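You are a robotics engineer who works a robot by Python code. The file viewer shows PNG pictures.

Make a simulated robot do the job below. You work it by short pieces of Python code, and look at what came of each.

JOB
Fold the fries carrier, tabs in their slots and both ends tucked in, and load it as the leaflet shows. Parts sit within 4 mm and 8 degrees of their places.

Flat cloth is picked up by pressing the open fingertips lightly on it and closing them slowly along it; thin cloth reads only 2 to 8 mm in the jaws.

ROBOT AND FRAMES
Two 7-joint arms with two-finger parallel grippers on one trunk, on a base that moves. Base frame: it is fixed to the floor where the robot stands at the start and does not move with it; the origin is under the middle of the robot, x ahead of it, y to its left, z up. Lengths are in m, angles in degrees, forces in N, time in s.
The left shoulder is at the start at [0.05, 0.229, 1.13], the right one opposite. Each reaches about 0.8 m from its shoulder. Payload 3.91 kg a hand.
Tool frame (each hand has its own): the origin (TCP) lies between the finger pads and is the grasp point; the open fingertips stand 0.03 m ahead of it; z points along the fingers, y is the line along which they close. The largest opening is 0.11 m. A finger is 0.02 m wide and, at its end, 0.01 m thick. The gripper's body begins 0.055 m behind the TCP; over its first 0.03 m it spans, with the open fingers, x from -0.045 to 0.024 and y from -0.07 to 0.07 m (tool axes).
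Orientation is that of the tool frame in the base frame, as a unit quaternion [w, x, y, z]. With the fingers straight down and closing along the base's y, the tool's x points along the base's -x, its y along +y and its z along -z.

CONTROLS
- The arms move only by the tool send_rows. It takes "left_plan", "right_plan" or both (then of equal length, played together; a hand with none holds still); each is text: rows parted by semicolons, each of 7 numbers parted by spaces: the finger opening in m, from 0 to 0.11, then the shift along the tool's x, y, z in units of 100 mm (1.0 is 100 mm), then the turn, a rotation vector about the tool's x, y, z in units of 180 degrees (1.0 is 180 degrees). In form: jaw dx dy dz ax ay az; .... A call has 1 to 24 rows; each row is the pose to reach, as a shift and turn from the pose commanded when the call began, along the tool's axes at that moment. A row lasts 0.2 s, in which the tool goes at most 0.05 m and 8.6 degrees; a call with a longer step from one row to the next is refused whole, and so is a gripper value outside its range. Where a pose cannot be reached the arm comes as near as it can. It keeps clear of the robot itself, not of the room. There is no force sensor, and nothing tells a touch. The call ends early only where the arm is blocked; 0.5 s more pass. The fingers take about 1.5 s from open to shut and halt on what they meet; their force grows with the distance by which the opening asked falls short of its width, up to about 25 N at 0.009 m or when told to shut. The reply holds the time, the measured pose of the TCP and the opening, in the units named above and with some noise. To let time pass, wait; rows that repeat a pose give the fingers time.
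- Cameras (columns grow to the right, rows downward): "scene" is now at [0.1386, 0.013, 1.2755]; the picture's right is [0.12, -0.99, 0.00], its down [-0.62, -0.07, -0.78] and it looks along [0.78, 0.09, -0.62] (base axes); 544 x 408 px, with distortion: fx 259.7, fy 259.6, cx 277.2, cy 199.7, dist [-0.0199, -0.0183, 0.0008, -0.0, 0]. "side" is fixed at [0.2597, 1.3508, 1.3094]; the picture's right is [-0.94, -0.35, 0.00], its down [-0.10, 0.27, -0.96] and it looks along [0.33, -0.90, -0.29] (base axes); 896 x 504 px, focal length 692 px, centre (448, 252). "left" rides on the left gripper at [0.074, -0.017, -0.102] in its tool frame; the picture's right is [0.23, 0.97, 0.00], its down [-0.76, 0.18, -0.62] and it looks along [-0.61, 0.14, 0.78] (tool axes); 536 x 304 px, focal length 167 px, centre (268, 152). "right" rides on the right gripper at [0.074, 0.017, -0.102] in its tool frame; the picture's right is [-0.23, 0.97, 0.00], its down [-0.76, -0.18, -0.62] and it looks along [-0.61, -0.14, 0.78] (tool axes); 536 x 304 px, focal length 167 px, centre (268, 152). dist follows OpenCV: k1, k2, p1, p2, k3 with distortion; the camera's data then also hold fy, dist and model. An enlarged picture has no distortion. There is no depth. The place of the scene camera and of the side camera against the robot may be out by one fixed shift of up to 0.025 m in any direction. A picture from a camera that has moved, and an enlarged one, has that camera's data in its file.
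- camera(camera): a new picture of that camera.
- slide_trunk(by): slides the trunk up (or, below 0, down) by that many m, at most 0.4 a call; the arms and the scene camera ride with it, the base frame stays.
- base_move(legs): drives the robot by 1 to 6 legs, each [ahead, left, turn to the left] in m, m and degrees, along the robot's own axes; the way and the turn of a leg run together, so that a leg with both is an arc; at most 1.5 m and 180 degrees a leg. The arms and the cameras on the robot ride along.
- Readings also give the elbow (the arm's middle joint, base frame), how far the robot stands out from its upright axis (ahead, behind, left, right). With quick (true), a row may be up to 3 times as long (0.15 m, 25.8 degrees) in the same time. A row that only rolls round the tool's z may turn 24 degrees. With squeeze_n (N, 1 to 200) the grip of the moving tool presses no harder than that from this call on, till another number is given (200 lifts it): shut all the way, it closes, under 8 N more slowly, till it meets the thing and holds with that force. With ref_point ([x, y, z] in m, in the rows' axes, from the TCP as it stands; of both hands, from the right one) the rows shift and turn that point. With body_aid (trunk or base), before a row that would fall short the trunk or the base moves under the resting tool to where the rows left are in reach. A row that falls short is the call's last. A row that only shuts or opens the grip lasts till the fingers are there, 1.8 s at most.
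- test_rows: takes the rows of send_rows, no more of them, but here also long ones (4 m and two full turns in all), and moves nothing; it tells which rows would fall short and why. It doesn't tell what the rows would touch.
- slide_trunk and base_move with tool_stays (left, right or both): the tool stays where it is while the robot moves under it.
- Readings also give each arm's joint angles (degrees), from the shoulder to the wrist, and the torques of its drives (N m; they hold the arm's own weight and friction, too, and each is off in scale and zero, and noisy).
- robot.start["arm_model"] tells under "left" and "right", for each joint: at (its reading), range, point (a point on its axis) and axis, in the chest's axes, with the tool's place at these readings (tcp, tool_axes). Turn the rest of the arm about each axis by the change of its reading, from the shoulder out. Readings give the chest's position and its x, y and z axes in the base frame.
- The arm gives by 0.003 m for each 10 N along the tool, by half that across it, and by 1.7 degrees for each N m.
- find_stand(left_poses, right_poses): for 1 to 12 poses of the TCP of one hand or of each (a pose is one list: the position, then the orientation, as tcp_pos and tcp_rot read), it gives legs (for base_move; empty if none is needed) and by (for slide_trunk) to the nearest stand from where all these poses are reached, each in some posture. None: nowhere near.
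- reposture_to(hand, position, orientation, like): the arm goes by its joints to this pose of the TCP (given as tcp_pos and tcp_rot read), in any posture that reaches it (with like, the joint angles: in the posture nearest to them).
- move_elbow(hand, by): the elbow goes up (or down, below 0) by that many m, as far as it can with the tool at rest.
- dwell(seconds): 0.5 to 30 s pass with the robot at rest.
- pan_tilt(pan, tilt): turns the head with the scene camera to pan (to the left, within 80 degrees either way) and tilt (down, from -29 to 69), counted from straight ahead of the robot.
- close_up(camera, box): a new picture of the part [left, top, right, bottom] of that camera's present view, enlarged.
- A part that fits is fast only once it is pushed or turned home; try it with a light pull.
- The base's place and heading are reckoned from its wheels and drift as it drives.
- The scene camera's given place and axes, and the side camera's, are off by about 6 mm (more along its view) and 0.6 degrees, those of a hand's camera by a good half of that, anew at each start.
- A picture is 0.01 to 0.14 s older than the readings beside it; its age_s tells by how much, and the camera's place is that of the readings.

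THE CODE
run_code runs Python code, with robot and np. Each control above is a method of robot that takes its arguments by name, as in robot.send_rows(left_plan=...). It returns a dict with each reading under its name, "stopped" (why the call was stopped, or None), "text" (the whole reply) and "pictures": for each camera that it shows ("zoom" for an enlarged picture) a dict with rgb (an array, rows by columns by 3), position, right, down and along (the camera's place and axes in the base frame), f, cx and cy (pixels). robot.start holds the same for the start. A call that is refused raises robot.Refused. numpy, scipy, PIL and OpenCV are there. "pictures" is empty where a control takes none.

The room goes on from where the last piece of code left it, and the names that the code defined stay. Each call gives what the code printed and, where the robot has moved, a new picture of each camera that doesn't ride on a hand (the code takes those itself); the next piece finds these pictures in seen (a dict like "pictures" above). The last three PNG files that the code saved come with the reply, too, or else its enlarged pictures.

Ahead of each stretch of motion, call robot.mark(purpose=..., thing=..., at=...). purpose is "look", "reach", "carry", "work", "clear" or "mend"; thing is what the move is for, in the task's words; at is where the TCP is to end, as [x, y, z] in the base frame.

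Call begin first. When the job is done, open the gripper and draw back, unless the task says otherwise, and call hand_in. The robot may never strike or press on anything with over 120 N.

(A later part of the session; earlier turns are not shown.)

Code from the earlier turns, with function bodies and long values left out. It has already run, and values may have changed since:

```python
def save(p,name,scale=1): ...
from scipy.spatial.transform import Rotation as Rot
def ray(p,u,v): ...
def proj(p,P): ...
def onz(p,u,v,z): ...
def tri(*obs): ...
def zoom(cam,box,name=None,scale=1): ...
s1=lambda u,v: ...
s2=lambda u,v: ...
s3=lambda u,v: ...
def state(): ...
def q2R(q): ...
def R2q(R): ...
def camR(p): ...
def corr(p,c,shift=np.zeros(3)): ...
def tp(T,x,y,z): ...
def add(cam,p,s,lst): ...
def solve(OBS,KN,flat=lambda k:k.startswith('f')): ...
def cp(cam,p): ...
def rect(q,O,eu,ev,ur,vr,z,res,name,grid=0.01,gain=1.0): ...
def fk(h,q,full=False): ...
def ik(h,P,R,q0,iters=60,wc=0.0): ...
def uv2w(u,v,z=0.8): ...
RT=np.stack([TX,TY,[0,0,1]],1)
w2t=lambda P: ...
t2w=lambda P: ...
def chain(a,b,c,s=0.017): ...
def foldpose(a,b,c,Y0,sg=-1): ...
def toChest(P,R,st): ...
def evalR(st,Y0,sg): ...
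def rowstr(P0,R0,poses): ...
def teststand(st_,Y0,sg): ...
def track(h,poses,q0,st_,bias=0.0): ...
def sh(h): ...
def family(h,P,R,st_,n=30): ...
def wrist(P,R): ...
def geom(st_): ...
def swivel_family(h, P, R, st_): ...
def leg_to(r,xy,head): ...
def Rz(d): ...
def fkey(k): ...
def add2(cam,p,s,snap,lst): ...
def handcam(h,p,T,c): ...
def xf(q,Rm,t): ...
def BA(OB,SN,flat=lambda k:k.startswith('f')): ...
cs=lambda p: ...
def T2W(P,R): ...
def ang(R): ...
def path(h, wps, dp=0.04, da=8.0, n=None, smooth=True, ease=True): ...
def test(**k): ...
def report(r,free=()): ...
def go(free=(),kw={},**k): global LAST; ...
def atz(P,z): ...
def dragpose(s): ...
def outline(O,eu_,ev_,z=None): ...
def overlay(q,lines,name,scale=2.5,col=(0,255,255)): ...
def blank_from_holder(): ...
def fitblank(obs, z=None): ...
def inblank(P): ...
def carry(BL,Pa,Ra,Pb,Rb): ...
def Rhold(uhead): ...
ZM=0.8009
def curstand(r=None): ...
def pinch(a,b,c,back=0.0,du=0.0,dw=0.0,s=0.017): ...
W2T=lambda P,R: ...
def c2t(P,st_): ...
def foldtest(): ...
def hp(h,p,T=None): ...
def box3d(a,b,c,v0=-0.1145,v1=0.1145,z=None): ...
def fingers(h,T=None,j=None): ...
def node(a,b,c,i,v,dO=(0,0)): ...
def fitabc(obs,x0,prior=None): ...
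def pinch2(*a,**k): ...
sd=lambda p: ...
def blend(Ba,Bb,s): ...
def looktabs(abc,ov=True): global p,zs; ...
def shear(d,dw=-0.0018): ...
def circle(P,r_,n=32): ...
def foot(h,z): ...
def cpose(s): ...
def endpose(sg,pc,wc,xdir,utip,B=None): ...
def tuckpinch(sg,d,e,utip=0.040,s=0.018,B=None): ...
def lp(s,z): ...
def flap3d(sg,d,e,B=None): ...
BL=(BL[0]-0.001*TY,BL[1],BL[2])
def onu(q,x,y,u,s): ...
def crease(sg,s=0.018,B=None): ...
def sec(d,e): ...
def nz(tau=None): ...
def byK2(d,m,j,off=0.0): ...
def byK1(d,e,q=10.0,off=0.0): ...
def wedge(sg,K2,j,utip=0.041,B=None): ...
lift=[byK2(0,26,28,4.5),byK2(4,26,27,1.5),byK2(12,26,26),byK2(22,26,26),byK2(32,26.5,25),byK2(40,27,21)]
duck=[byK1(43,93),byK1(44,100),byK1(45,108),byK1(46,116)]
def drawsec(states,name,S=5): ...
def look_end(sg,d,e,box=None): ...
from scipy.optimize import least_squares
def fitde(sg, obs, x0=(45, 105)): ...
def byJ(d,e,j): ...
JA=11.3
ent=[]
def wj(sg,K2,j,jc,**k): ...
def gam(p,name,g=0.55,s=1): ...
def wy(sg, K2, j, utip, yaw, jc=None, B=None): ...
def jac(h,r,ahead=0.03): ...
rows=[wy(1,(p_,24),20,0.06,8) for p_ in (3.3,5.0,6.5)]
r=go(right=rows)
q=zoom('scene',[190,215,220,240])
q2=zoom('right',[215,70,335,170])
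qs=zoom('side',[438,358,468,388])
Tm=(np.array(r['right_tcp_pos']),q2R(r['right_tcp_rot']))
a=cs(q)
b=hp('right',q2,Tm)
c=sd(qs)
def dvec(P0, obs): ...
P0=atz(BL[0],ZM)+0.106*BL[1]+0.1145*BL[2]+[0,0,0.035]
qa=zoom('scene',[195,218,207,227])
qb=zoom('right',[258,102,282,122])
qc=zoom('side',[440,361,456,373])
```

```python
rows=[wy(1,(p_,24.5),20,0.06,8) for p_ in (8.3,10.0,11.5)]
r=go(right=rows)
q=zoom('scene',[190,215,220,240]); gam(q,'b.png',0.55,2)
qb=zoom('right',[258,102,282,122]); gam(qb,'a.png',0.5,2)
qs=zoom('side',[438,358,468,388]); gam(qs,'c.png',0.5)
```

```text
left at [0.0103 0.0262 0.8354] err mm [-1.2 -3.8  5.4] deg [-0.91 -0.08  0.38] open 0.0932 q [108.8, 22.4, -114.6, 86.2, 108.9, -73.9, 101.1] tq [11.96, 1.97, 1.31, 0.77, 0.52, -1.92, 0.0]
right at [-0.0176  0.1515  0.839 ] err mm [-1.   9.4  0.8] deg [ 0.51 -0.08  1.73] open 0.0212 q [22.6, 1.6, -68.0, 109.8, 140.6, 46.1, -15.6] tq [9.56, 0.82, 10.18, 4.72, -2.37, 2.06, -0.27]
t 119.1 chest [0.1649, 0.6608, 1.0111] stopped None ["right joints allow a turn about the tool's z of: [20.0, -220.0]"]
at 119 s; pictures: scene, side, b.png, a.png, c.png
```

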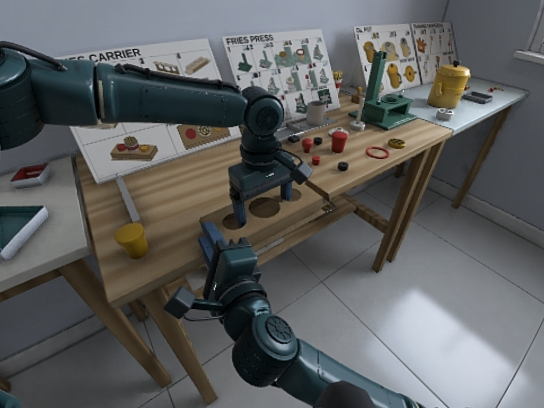

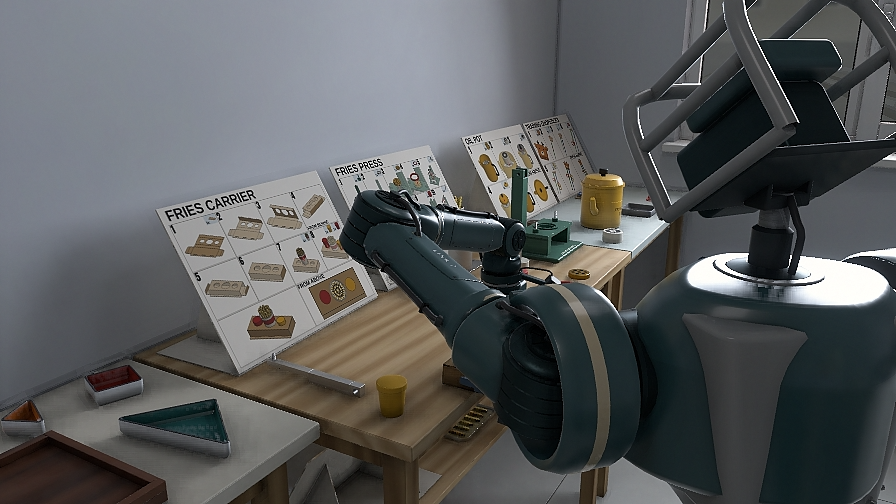

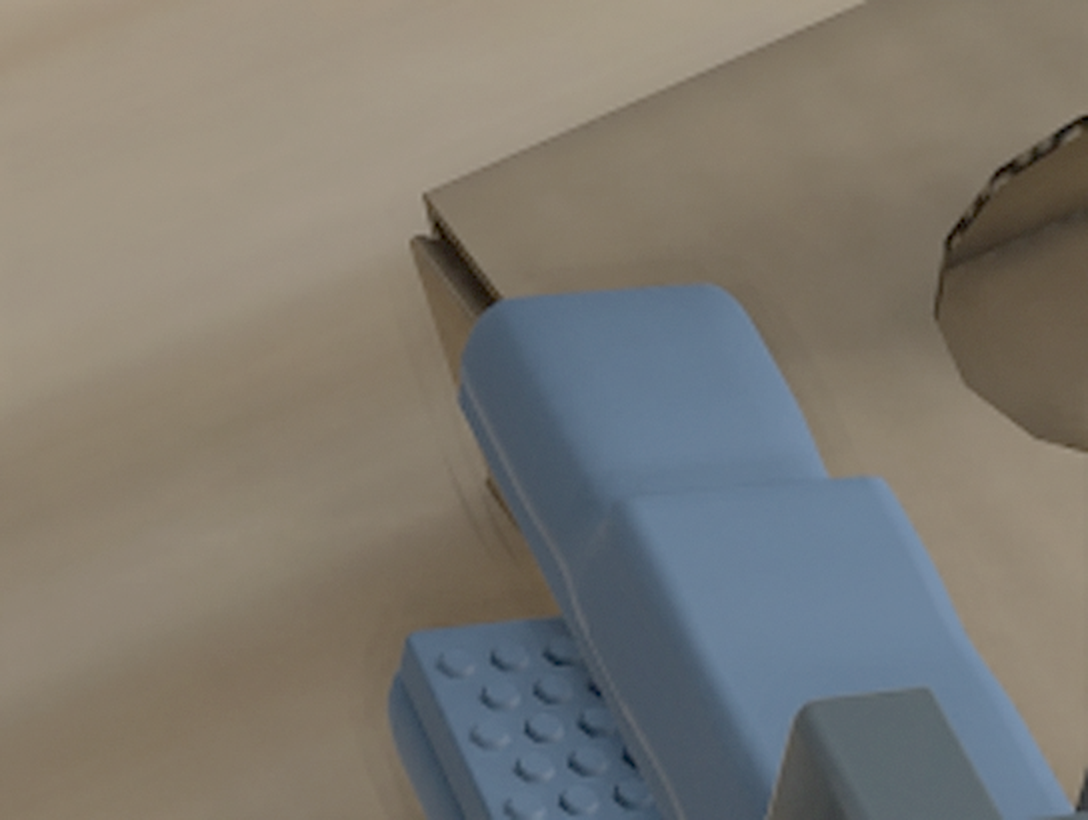

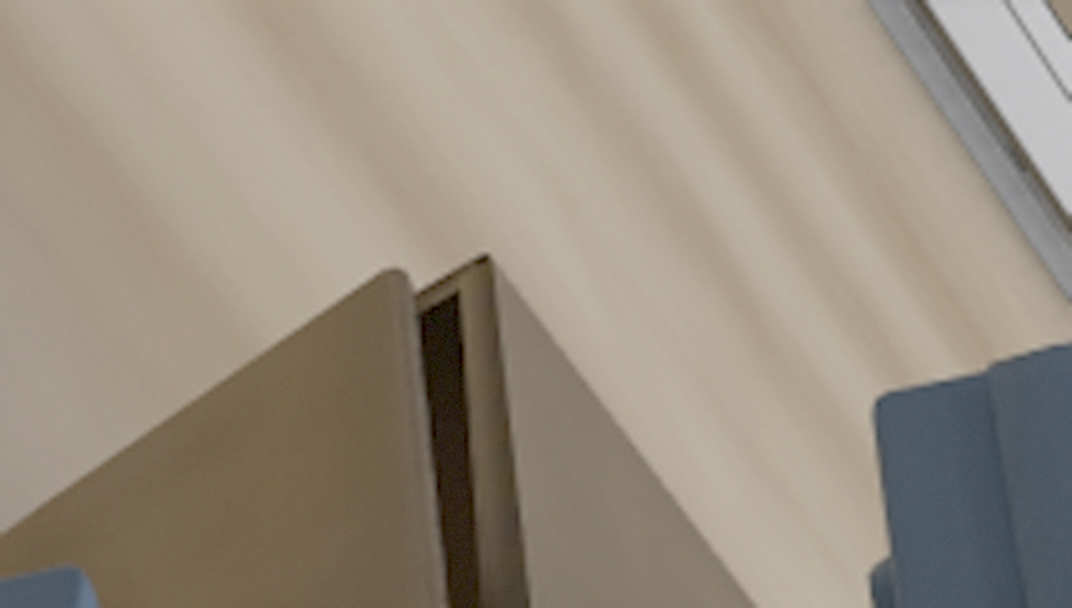

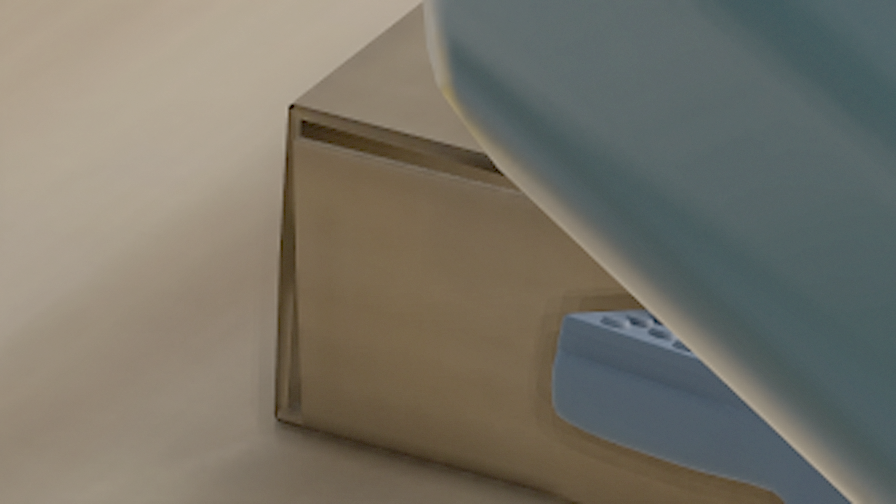

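```python
rows=[wy(1,(p_,24),20,u_,y_) for p_,u_,y_ in ((6,0.06,8),(-1,0.06,8),(-6,0.058,8),(-9,0.05,7))]
robot.mark(purpose='clear',thing='left end flap of the fries carrier',at=[float(x) for x in rows[-1][1]])
r=go(right=rows)
q=zoom('scene',[190,215,220,240]); gam(q,'b.png',0.55,2)
qb=zoom('right',[215,70,335,170]); gam(qb,'a.png',0.5,2)
qs=zoom('side',[438,358,468,388]); gam(qs,'c.png',0.5)
```

```text
left at [0.0114 0.0294 0.8344] err mm [-0.1 -0.6  4.4] deg [-0.92  0.04  0.26] open 0.0929 q [108.9, 22.9, -114.6, 86.9, 108.7, -73.8, 101.2] tq [13.4, 1.09, 2.84, 0.07, 0.14, -0.63, 0.06]
right at [-0.0259  0.1636  0.8379] err mm [0.9 1.5 0.2] deg [-0.1  -0.15  0.07] open 0.0199 q [20.7, 0.9, -69.5, 111.0, 137.9, 48.1, -16.0] tq [6.96, -5.15, 1.75, 6.78, -0.65, -0.69, -0.1]
t 120.3 chest [0.1647, 0.6606, 1.0111] stopped None ["right joints allow a turn about the tool's z of: [10.0, -220.0]"]
at 120 s; pictures: scene, side, b.png, a.png, c.png
```

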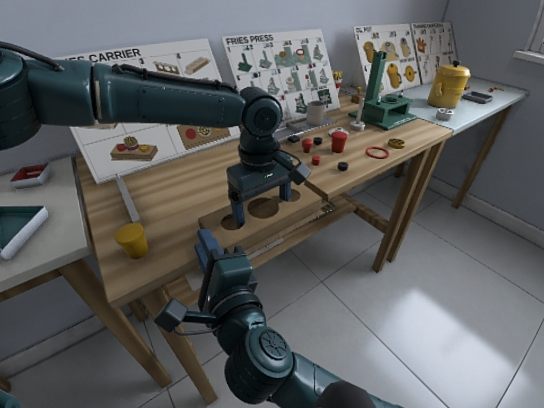

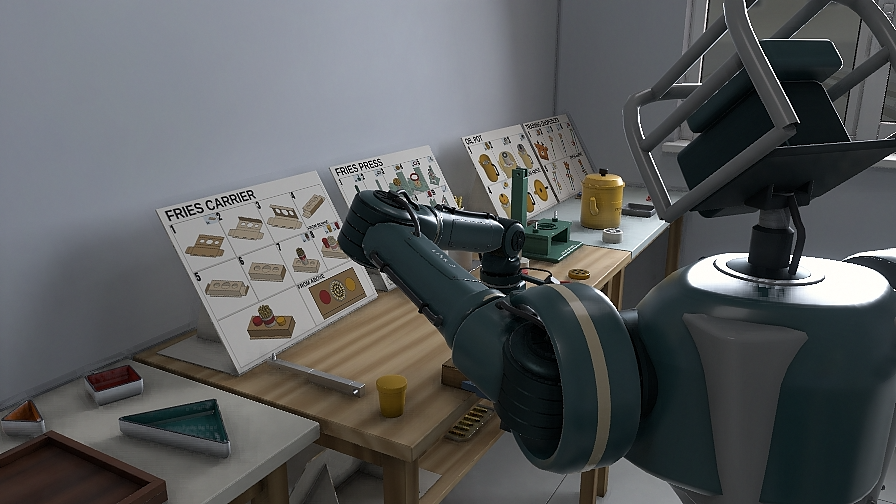

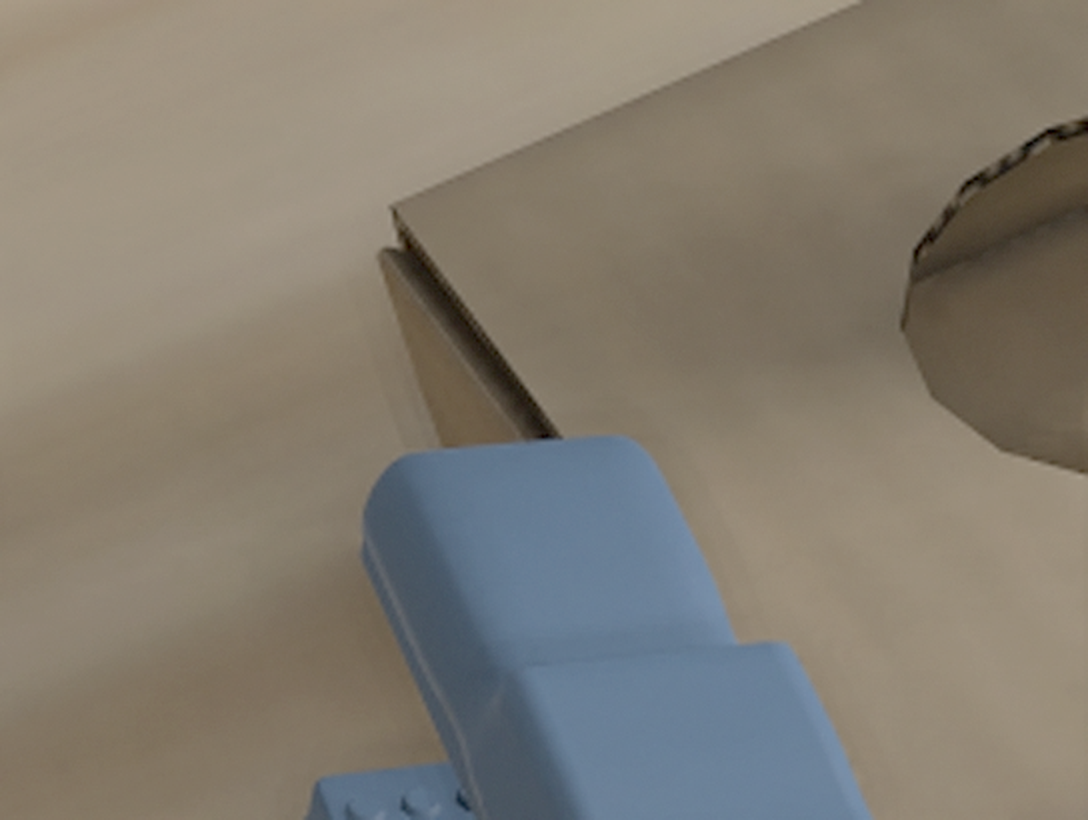

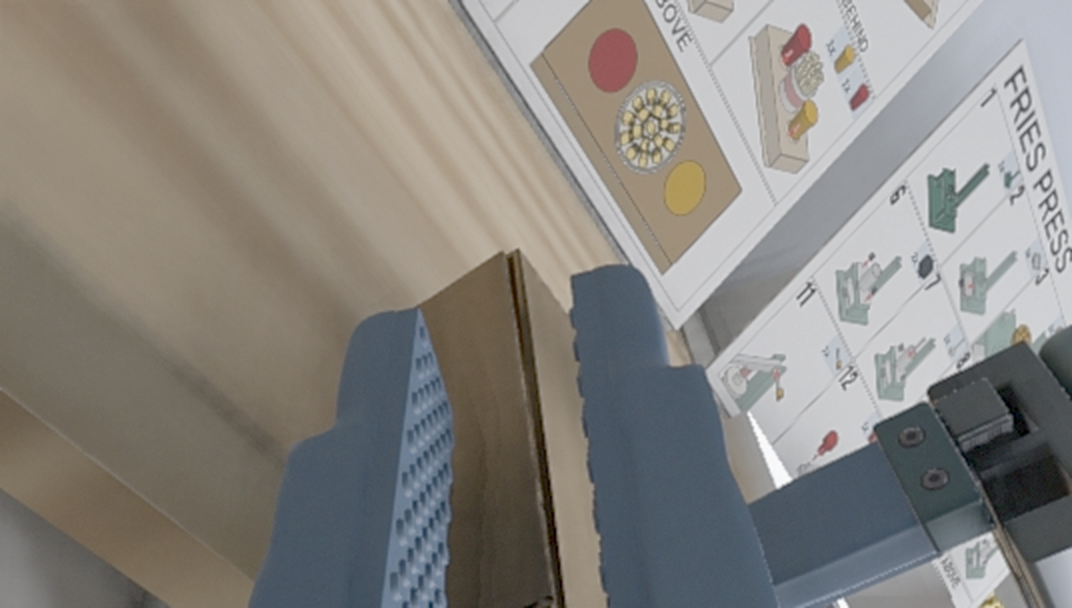

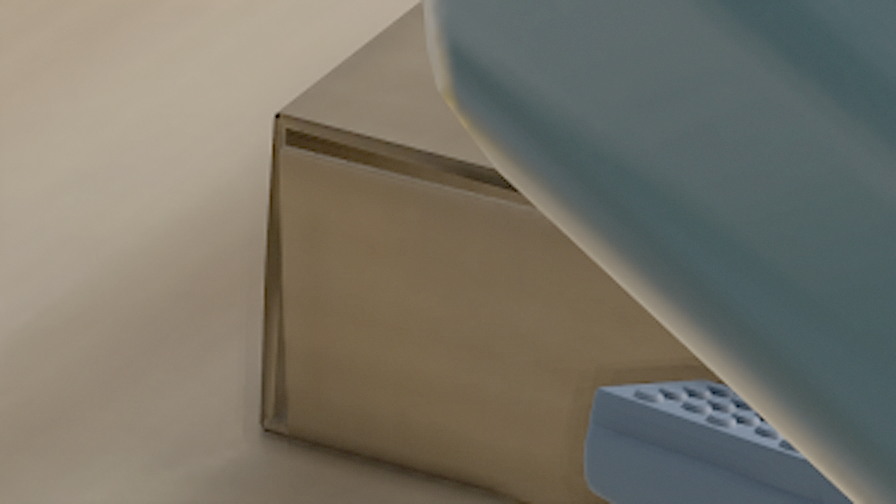

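```python
def rollx(a): return RT@Rot.from_euler('x',a,degrees=True).as_matrix()@RT.T
_,PL,RL=wedge(1,np.array([-11,22.]),20,-0.012); _,PR,RR=wedge(-1,*lift[0],utip=0.004)
print(np.round(RT.T@(rollx(-220)@RL)[:,0],2),np.round(RT.T@RR[:,0],2))
rows=[wy(1,(-10,24),20,0.036,5.5),wy(1,(-11,23),20,0.012,2.5)]
N=27
tL=w2t(PL); tR=w2t(PR)
for i in range(1,N+1):
    s=i/N; a=220*s if i<N else 220
    k=0.5-0.5*np.cos(np.pi*np.clip((i-1)/(N-2),0,1))
    X=tL[0]+ (0.006 if i==1 else 0) + (tR[0]-tL[0])*np.clip((i-(N-4))/4,0,1)
    P=t2w([X,tL[1]+(tR[1]-tL[1])*k,tL[2]+(tR[2]-tL[2])*k])
    rows.append((0.020 if i<8 else (0.024 if i<16 else 0.028),P,rollx(-a)@RL))
print(ang(rows[-1][2].T@RR))
for j,P,R in rows[::2]: print(j,np.round(w2t(P),4),np.round(RT.T@R[:,0],2))
print(test(right=rows[:24]))
print(test(right=rows[1::4]+[rows[-1],wedge(-1,*lift[0]),wedge(-1,*duck[-1]),wy(-1,(0,24),20,0.06,8)]))
```

```text
[-0.   -0.94  0.34] [-0.   -0.94  0.34]
2.2197123845981724e-14
0.02 [-0.0411  0.1623  0.8377] [0.09 0.94 0.34]
0.02 [-0.0838  0.1605  0.8357] [-0.    0.98  0.21]
0.02 [-0.0898  0.1561  0.8353] [ 0.    1.   -0.08]
0.02 [-0.0898  0.1434  0.8343] [ 0.    0.94 -0.35]
0.02 [-0.0898  0.123   0.8325] [-0.   0.8 -0.6]
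0.024 [-0.0898  0.0963  0.8303] [-0.   0.6 -0.8]
0.024 [-0.0898  0.0649  0.8276] [ 0.    0.35 -0.94]
0.024 [-0.0898  0.0309  0.8247] [ 0.    0.07 -1.  ]
0.024 [-0.0898 -0.0037  0.8217] [ 0.   -0.21 -0.98]
0.028 [-0.0898 -0.0367  0.8189] [-0.   -0.48 -0.88]
0.028 [-0.0898 -0.066   0.8164] [ 0.   -0.7  -0.71]
0.028 [-0.0898 -0.0897  0.8144] [-0.   -0.88 -0.48]
0.028 [-0.0898 -0.1064  0.813 ] [ 0.   -0.98 -0.22]
0.028 [-0.0818 -0.115   0.8123] [-0.   -1.    0.06]
0.028 [-0.0738 -0.1161  0.8122] [-0.   -0.94  0.34]
every row is in reach
every row is in reach
at 120 s; pictures: scene, side
```

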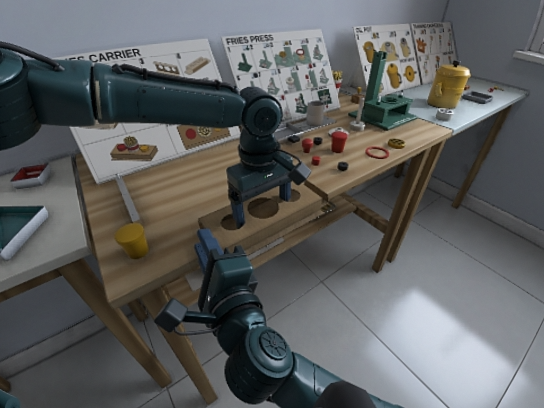

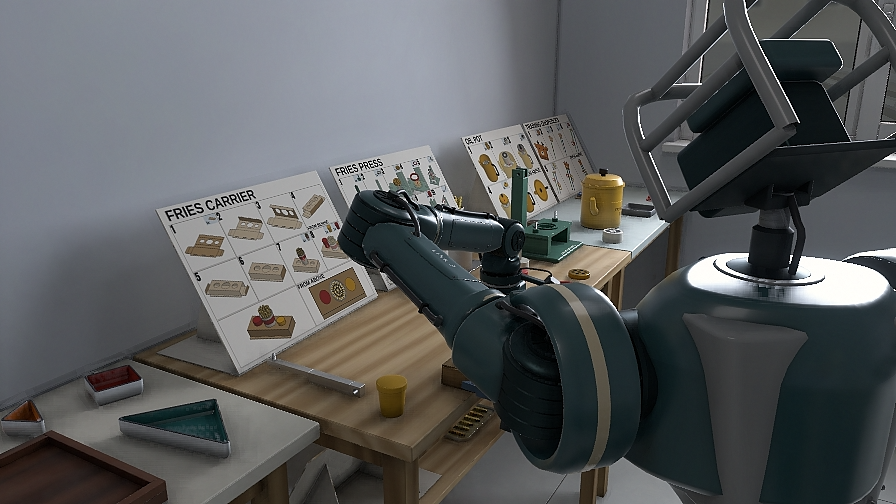

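```python
robot.mark(purpose='reach',thing='right end flap of the fries carrier',at=[float(x) for x in wedge(-1,*lift[0])[1]])
r=go(right=rows)
q,q2=look_end(-1,0,93)
```

```text
left at [0.0106 0.029  0.8351] err mm [-0.9 -1.   5.1] deg [-0.91 -0.08  0.26] open 0.0929 q [109.0, 23.0, -114.6, 87.0, 108.8, -74.0, 101.2] tq [12.85, 0.45, 3.47, -0.51, 0.3, -0.37, 0.0]
right at [-0.0732 -0.1161  0.8123] err mm [0.6 0.1 0.1] deg [-0.15 -0.2   0.09] open 0.0278 q [78.9, 44.0, -113.8, 104.6, 115.3, 35.9, -147.0] tq [12.3, 0.74, 6.37, 2.35, -0.4, 0.76, -0.07]
t 127.0 chest [0.1648, 0.6616, 1.01] stopped None ["right joints allow a turn about the tool's z of: [360.0, -40.0]"]
at 127 s; pictures: scene, side, a.png, b.png, c.png
```

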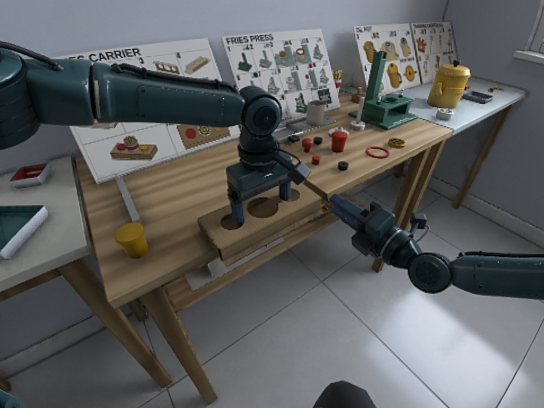

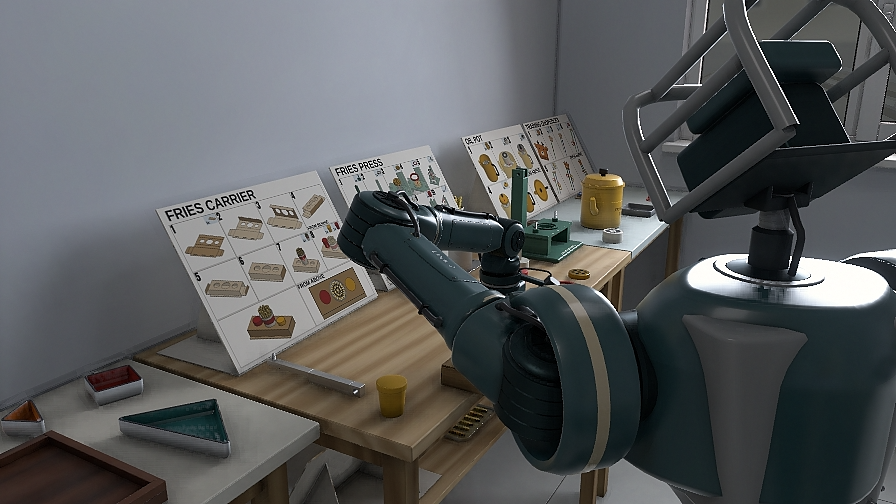

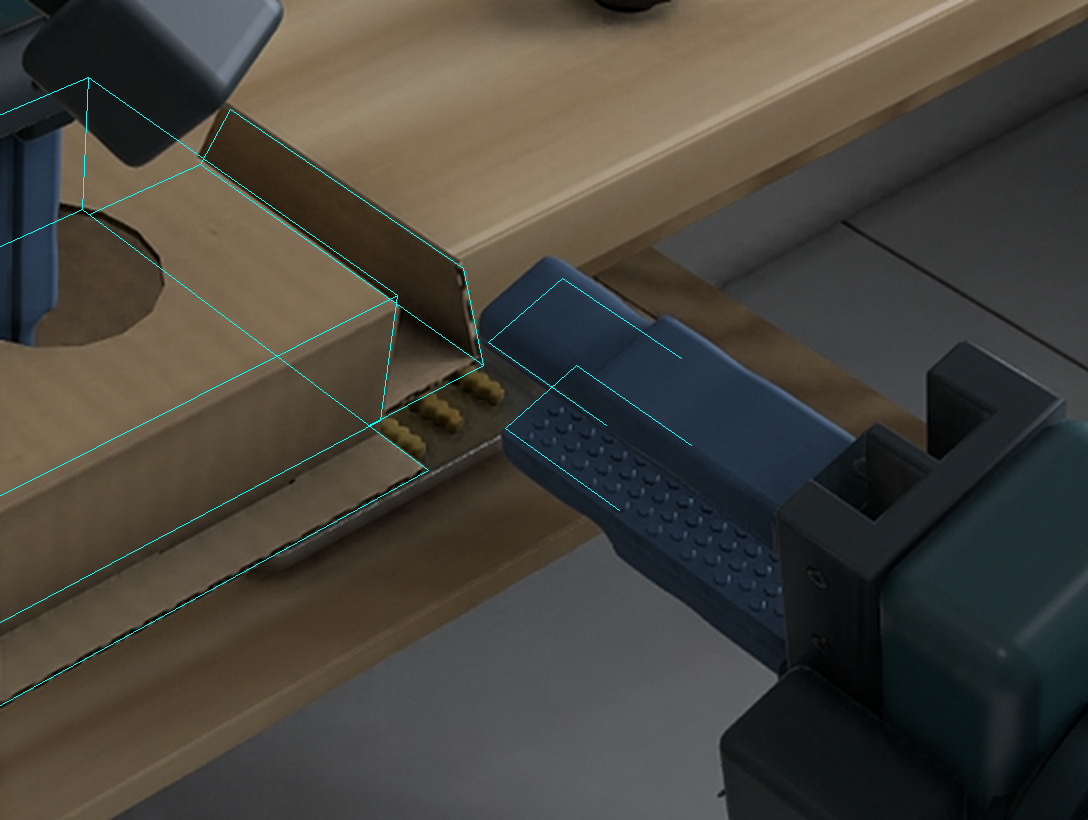

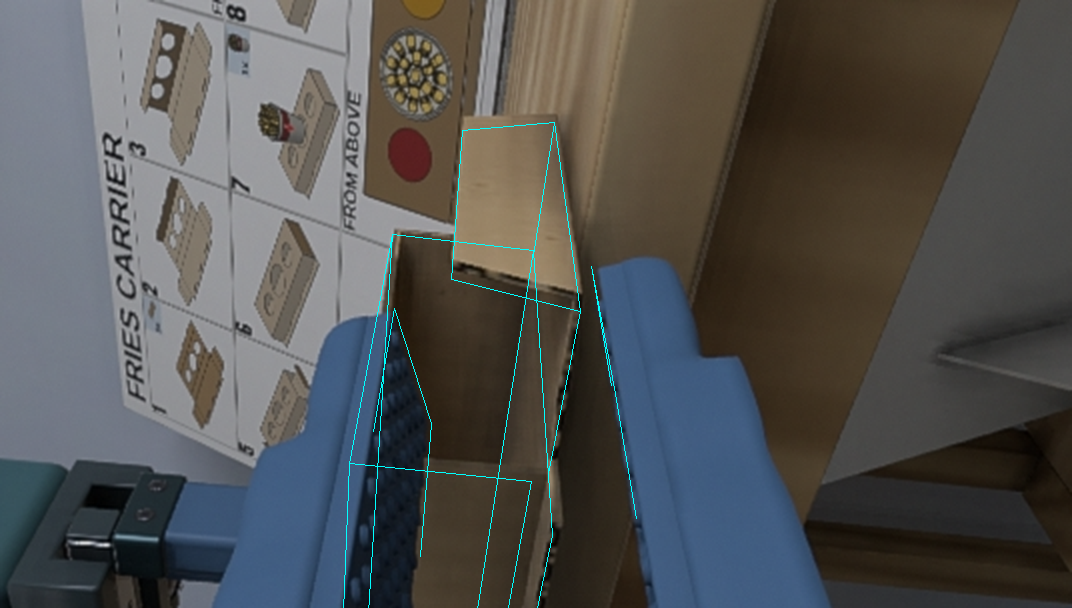

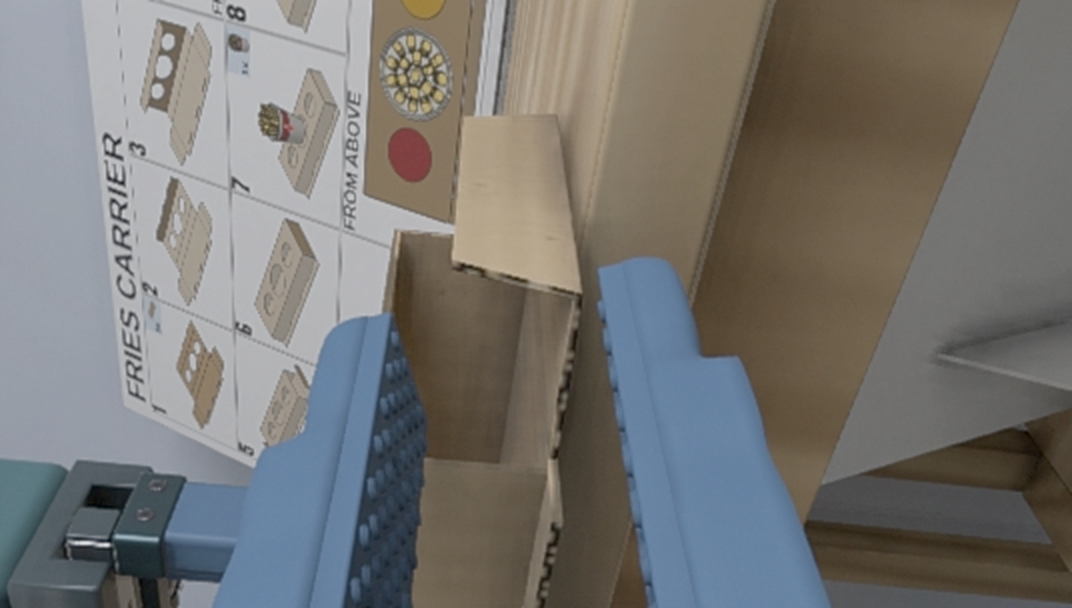

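```python
a=cs(q); b=hp('right',q2)
obs=[(b,4,(556,114)),(b,3,(466,116)),(b,2,(452,265)),(b,1,(579,293)),(b,0,(552,462)),(a,3,(226,104)),(a,2,(462,265)),(a,1,(481,361))]
def res(x):
    F=flap3d(-1,0,x[3])[0]+RT@x[:3]/1000
    return np.concatenate([(proj(c,F[[i]])[0]-np.array(uv)/2) for c,i,uv in obs])
s=least_squares(res,[0,0,0,93]); print(s.x.round(2),s.fun.round(1))
obs=obs[:5]; s=least_squares(res,[0,0,0,93]); print(s.x.round(2),s.fun.round(1))
```

```text
[ 2.08 -1.45 -0.22 92.85] [ 0.1 -0.5 -0.6  2.   1.3 -0.2  1.7  1.9 -0.7 -1.   1.6 -0.3 -0.5 -1.9  0.2 -1.4]
[ 1.13 -2.04  0.05 92.6 ] [-0.2 -1.2 -1.1  1.1  0.5 -0.9  1.4  1.6 -1.1 -0.8]
at 127 s; pictures: none, as the robot has not moved
```

```python
BL0=BL
BL=(BL0[0]+RT@np.array([0.0012,-0.0015,0]),BL0[1],BL0[2])
rows=[wedge(-1,*lift[0],utip=u_) for u_ in (0.016,0.032,0.040)]
for K,j,jc in (((-26.1,-0.5),28,28),((-25.6,4.6),28,28),((-24.4,9.0),28,28),((-22.9,13.4),24,24),((-21.2,16.7),20,20),((-20.2,17.6),15,15),((-18.6,16.8),11.3,9.5),((-17.2,15.6),11.3,9.5),((-16.6,15.9),11.3,9.5)):
    rows.append(wj(-1,np.array(K),j,jc,utip=0.040))
robot.mark(purpose='work',thing='right end flap of the fries carrier',at=[float(x) for x in rows[-1][1]])
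r=go(right=rows)
q,q2=look_end(-1,46,116)
```

```text
left at [0.0107 0.0293 0.835 ] err mm [-0.8 -0.7  5. ] deg [-0.8  -0.07  0.26] open 0.0929 q [109.0, 23.0, -114.6, 87.1, 108.8, -74.0, 101.2] tq [13.19, 0.19, 3.76, -0.33, 0.29, -0.18, 0.05]
right at [-0.037  -0.1098  0.8264] err mm [-0.4  1.2  0.9] deg [ 0.14 -0.17 -0.2 ] open 0.0102 q [80.4, 38.4, -112.0, 100.1, 120.9, 34.3, -149.0] tq [12.25, -0.74, 5.62, 2.95, -0.52, 0.2, -0.2]
t 129.5 chest [0.1647, 0.6616, 1.01] stopped None ["right joints allow a turn about the tool's z of: [360.0, -40.0]"]
at 130 s; pictures: scene, side, a.png, b.png, c.png
```

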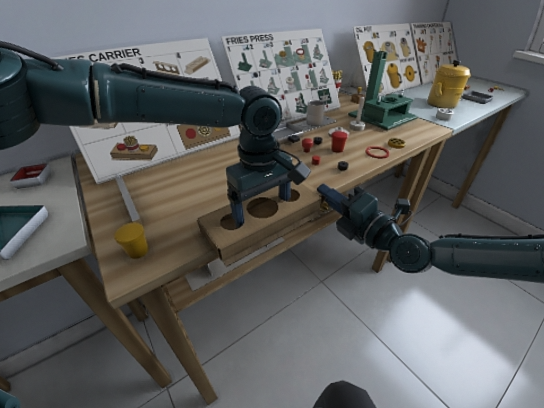

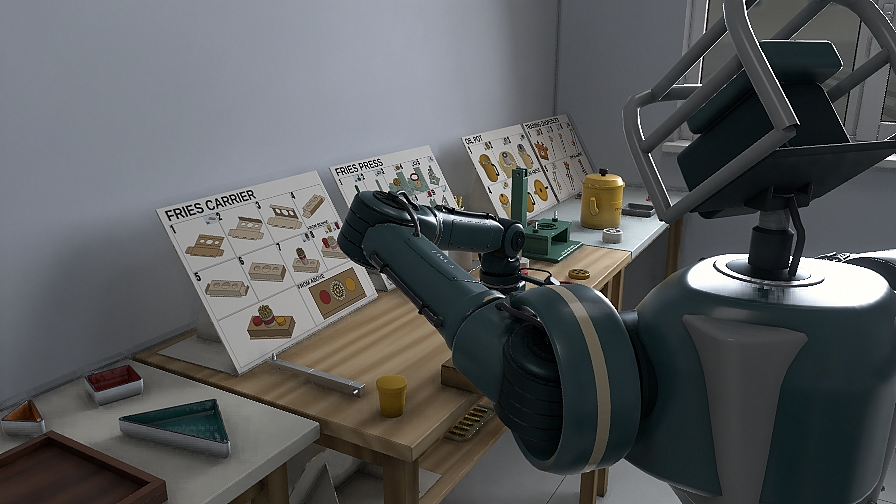

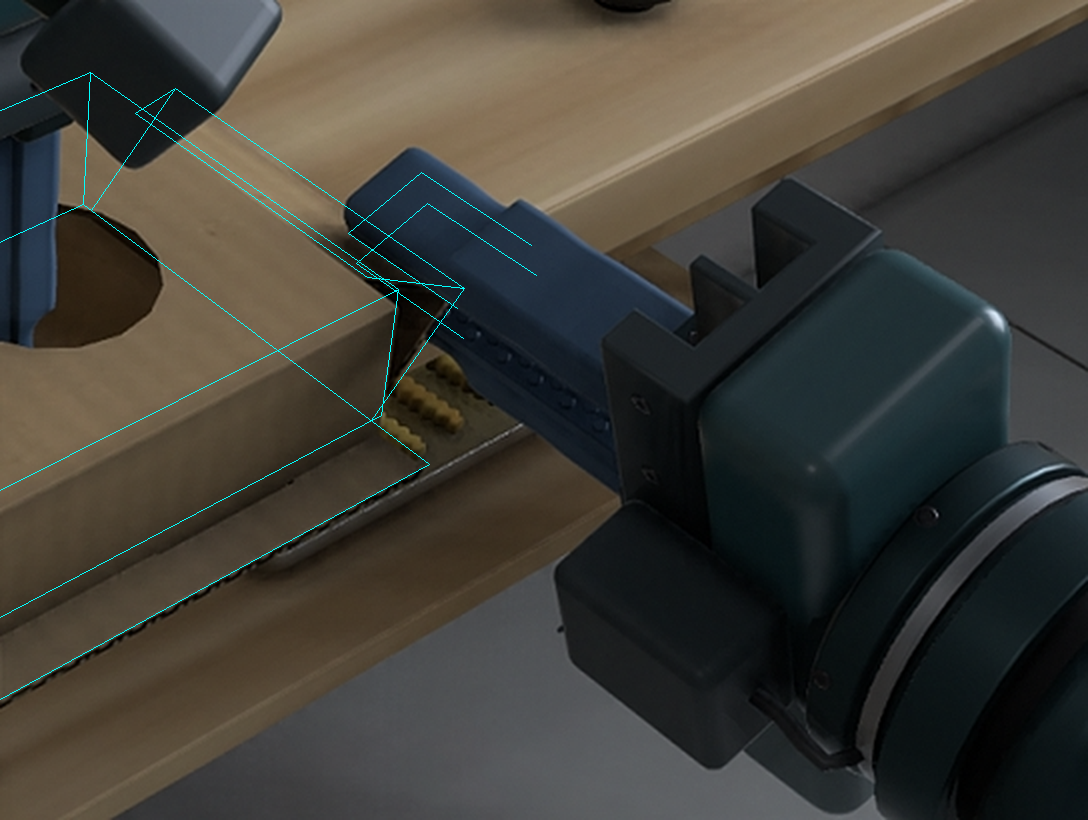

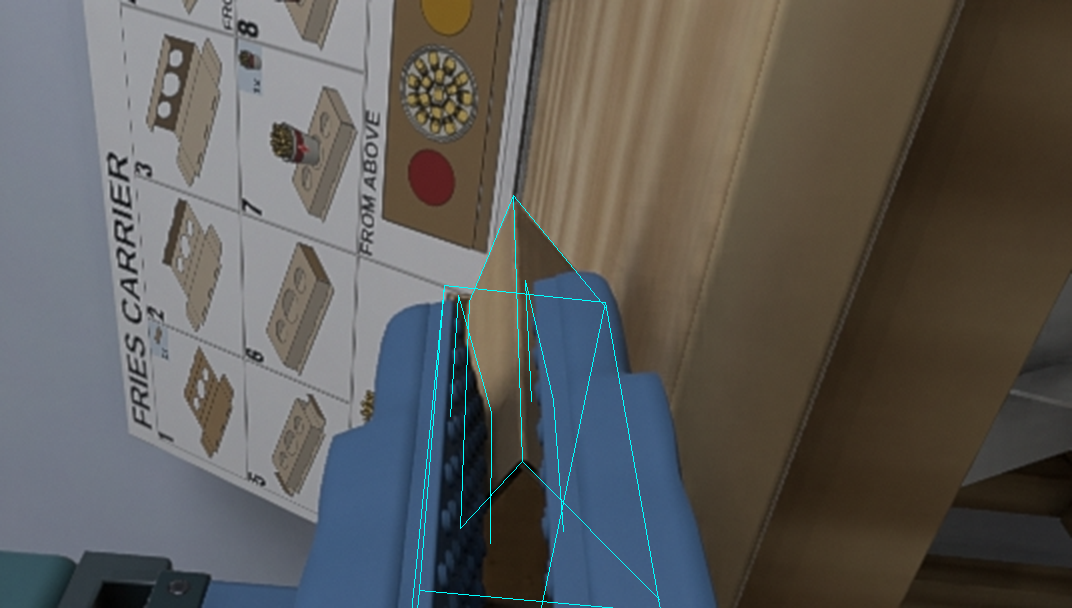

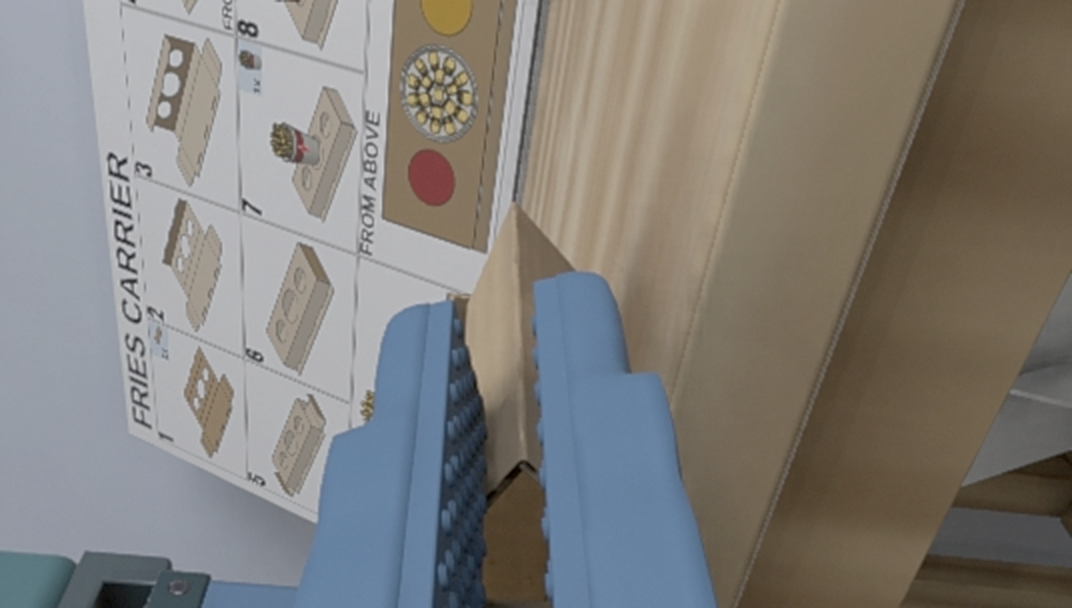

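```python
rows=[wy(-1,K,JA,0.040,0,9.5) for K in ent[2:]]
for K,j,jc,u_,y_ in (((-10.9,21.6),10.2,9.5,0.040,0),((-9.8,22.2),13,13,0.040,0.5),((-8.4,22.4),16.5,16.5,0.040,1.5),((-6.3,22.8),20,20,0.040,3),((-3.5,23.5),20,20,0.040,4.5),((-0.5,24),20,20,0.040,5.5),((2.5,24.5),20,20,0.040,6),((5,24.5),20,20,0.040,6),((7,24.5),20,20,0.040,6)):
    rows.append(wy(-1,K,j,u_,y_,jc))
robot.mark(purpose='work',thing='right end flap of the fries carrier',at=[float(x) for x in wy(-1,(0,24.5),20,0.04,6)[1]])
r=go(right=rows)
print(jac('right',r).round(3))
q=zoom('scene',[295,175,345,215]); gam(q,'a.png',0.6,2)
q2=zoom('right',[215,70,335,170]); gam(q2,'b.png',0.6,2)
qb=zoom('right',[245,95,295,135]); gam(qb,'c.png',0.6,2)
```

```text
left at [0.0118 0.0318 0.8343] err mm [0.3 1.8 4.3] deg [-0.34 -0.03  0.15] open 0.093 q [109.2, 23.1, -114.6, 87.1, 109.1, -74.6, 100.9] tq [13.39, -0.94, 5.5, -1.49, 0.1, 0.89, 0.1]
right at [-0.0358 -0.0941  0.8383] err mm [ 0.  -5.   0.1] deg [-0.26 -0.32 -0.82] open 0.0206 q [82.5, 38.6, -112.2, 101.1, 115.4, 30.6, -143.6] tq [13.14, -5.73, 6.98, 6.74, -1.29, -0.17, -0.02]
t 132.3 chest [0.1647, 0.6605, 1.008] stopped None ["right joints allow a turn about the tool's z of: [360.0, -40.0]"]
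[[ 0.124 -0.117  0.523]
 [-0.208 -0.547 -0.029]
 [ 0.148 -0.031  0.501]
 [-0.092  0.481  0.063]
 [ 0.009 -0.093 -0.062]
 [ 0.01  -0.12   0.184]
 [ 0.    -0.     0.   ]]
at 132 s; pictures: scene, side, a.png, b.png, c.png
```

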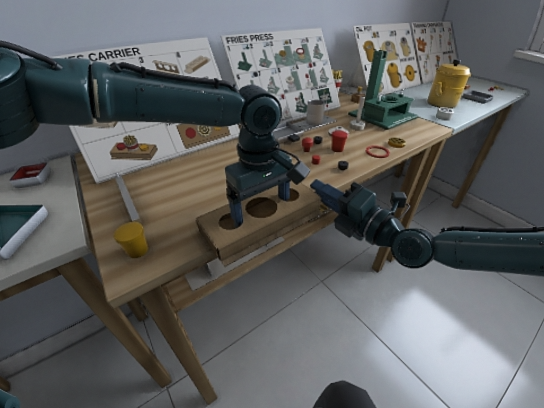

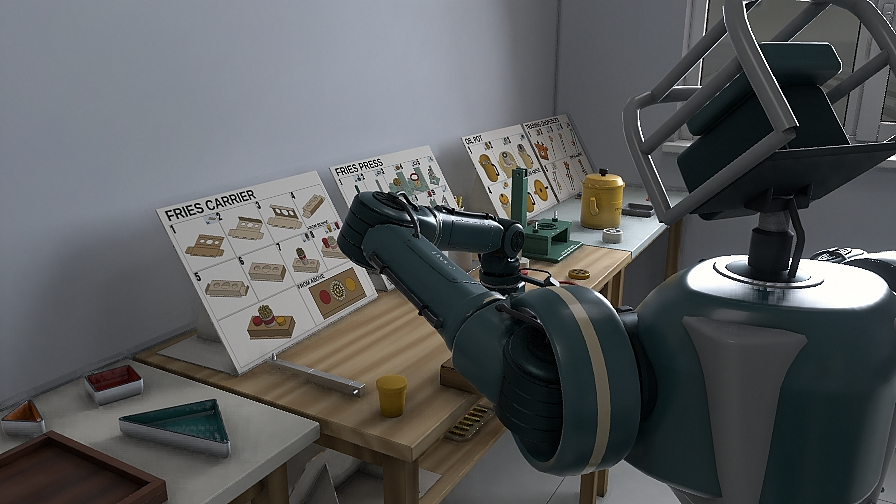

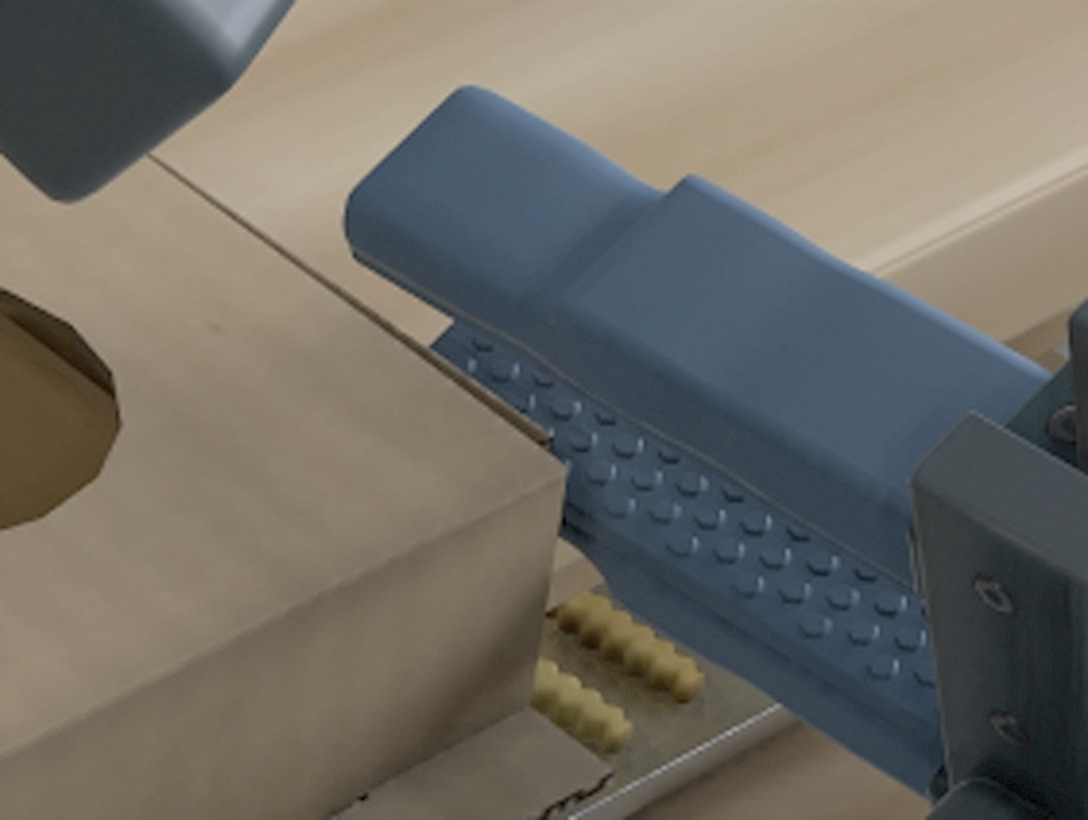

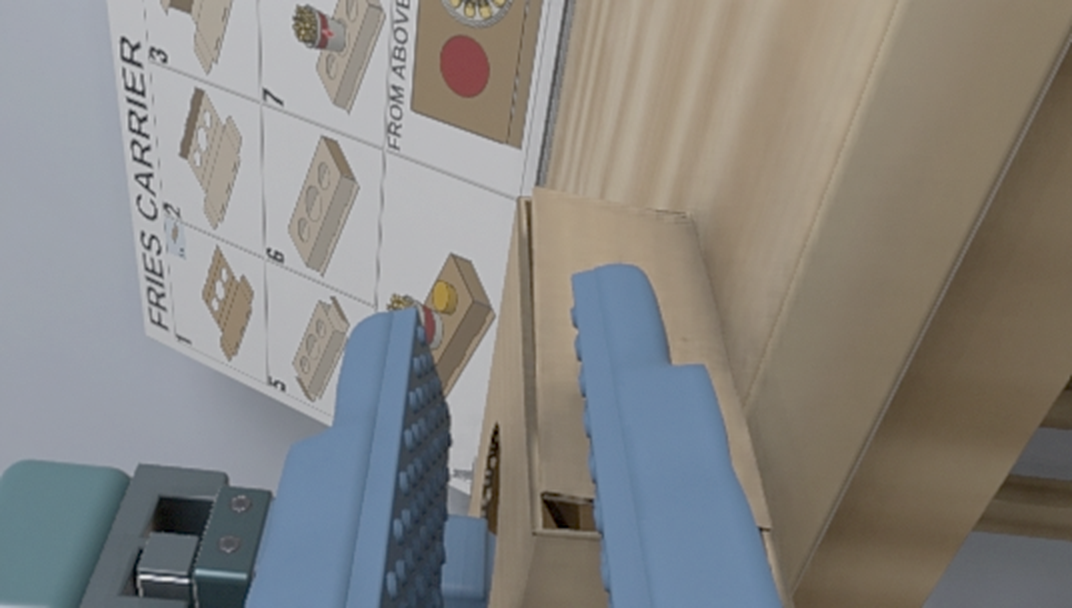

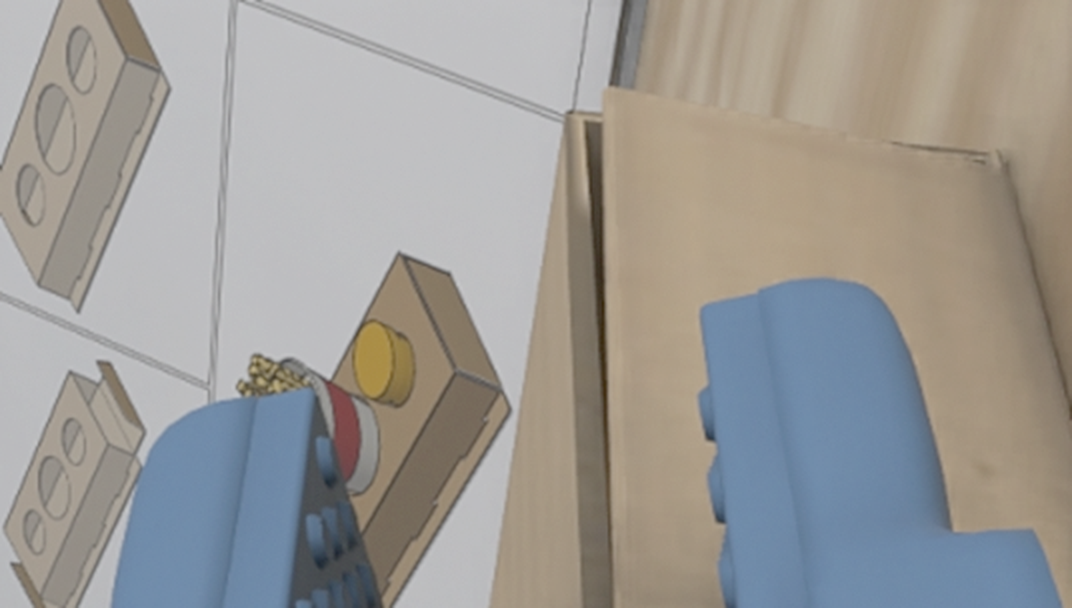

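```python
Tm=(np.array(r['right_tcp_pos']),q2R(r['right_tcp_rot']))
b=hp('right',qb,Tm); P0=atz(BL[0],ZM)+0.106*BL[1]-0.1145*BL[2]+[0,0,0.035]
def dv(b,duv):
    f=lambda x:(proj(b,np.array([P0+RT@np.array([-2.0,x[0],x[1]])/1000]))[0]-proj(b,np.array([P0]))[0])-np.array(duv)
    return least_squares(f,[0,0]).x.round(2)
print(dv(b,((606-567)/2,(88-112)/2)))
rows=[wy(-1,(p_,24.5),20,u_,y_) for p_,u_,y_ in ((8.5,0.04,6),(9.7,0.04,6),(5,0.04,6),(-2,0.04,6),(-7,0.038,6),(-9,0.032,6))]
r=go(right=rows)
q=zoom('scene',[295,175,345,215]); gam(q,'a.png',0.6,2)
q2=zoom('right',[215,70,335,170]); gam(q2,'b.png',0.6,2)
qb=zoom('right',[245,95,295,135]); gam(qb,'c.png',0.6,2)
```

```text
[-3.27 -2.52]
left at [0.0119 0.0314 0.8341] err mm [0.4 1.4 4.1] deg [-0.11 -0.01  0.26] open 0.0932 q [109.1, 22.8, -114.7, 86.7, 109.2, -74.8, 100.9] tq [13.83, -0.6, 5.12, -1.07, 0.17, 0.59, 0.08]
right at [-0.0452 -0.1041  0.8395] err mm [-1.4  1.   1.3] deg [ 0.01  0.03 -0.  ] open 0.0196 q [82.2, 40.8, -111.6, 101.0, 110.4, 28.4, -138.9] tq [12.88, 0.85, 6.55, 1.75, -0.45, 0.68, -0.06]
t 133.9 chest [0.1648, 0.661, 1.008] stopped None ["right joints allow a turn about the tool's z of: [360.0, -50.0]"]
at 134 s; pictures: scene, side, a.png, b.png, c.png
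```

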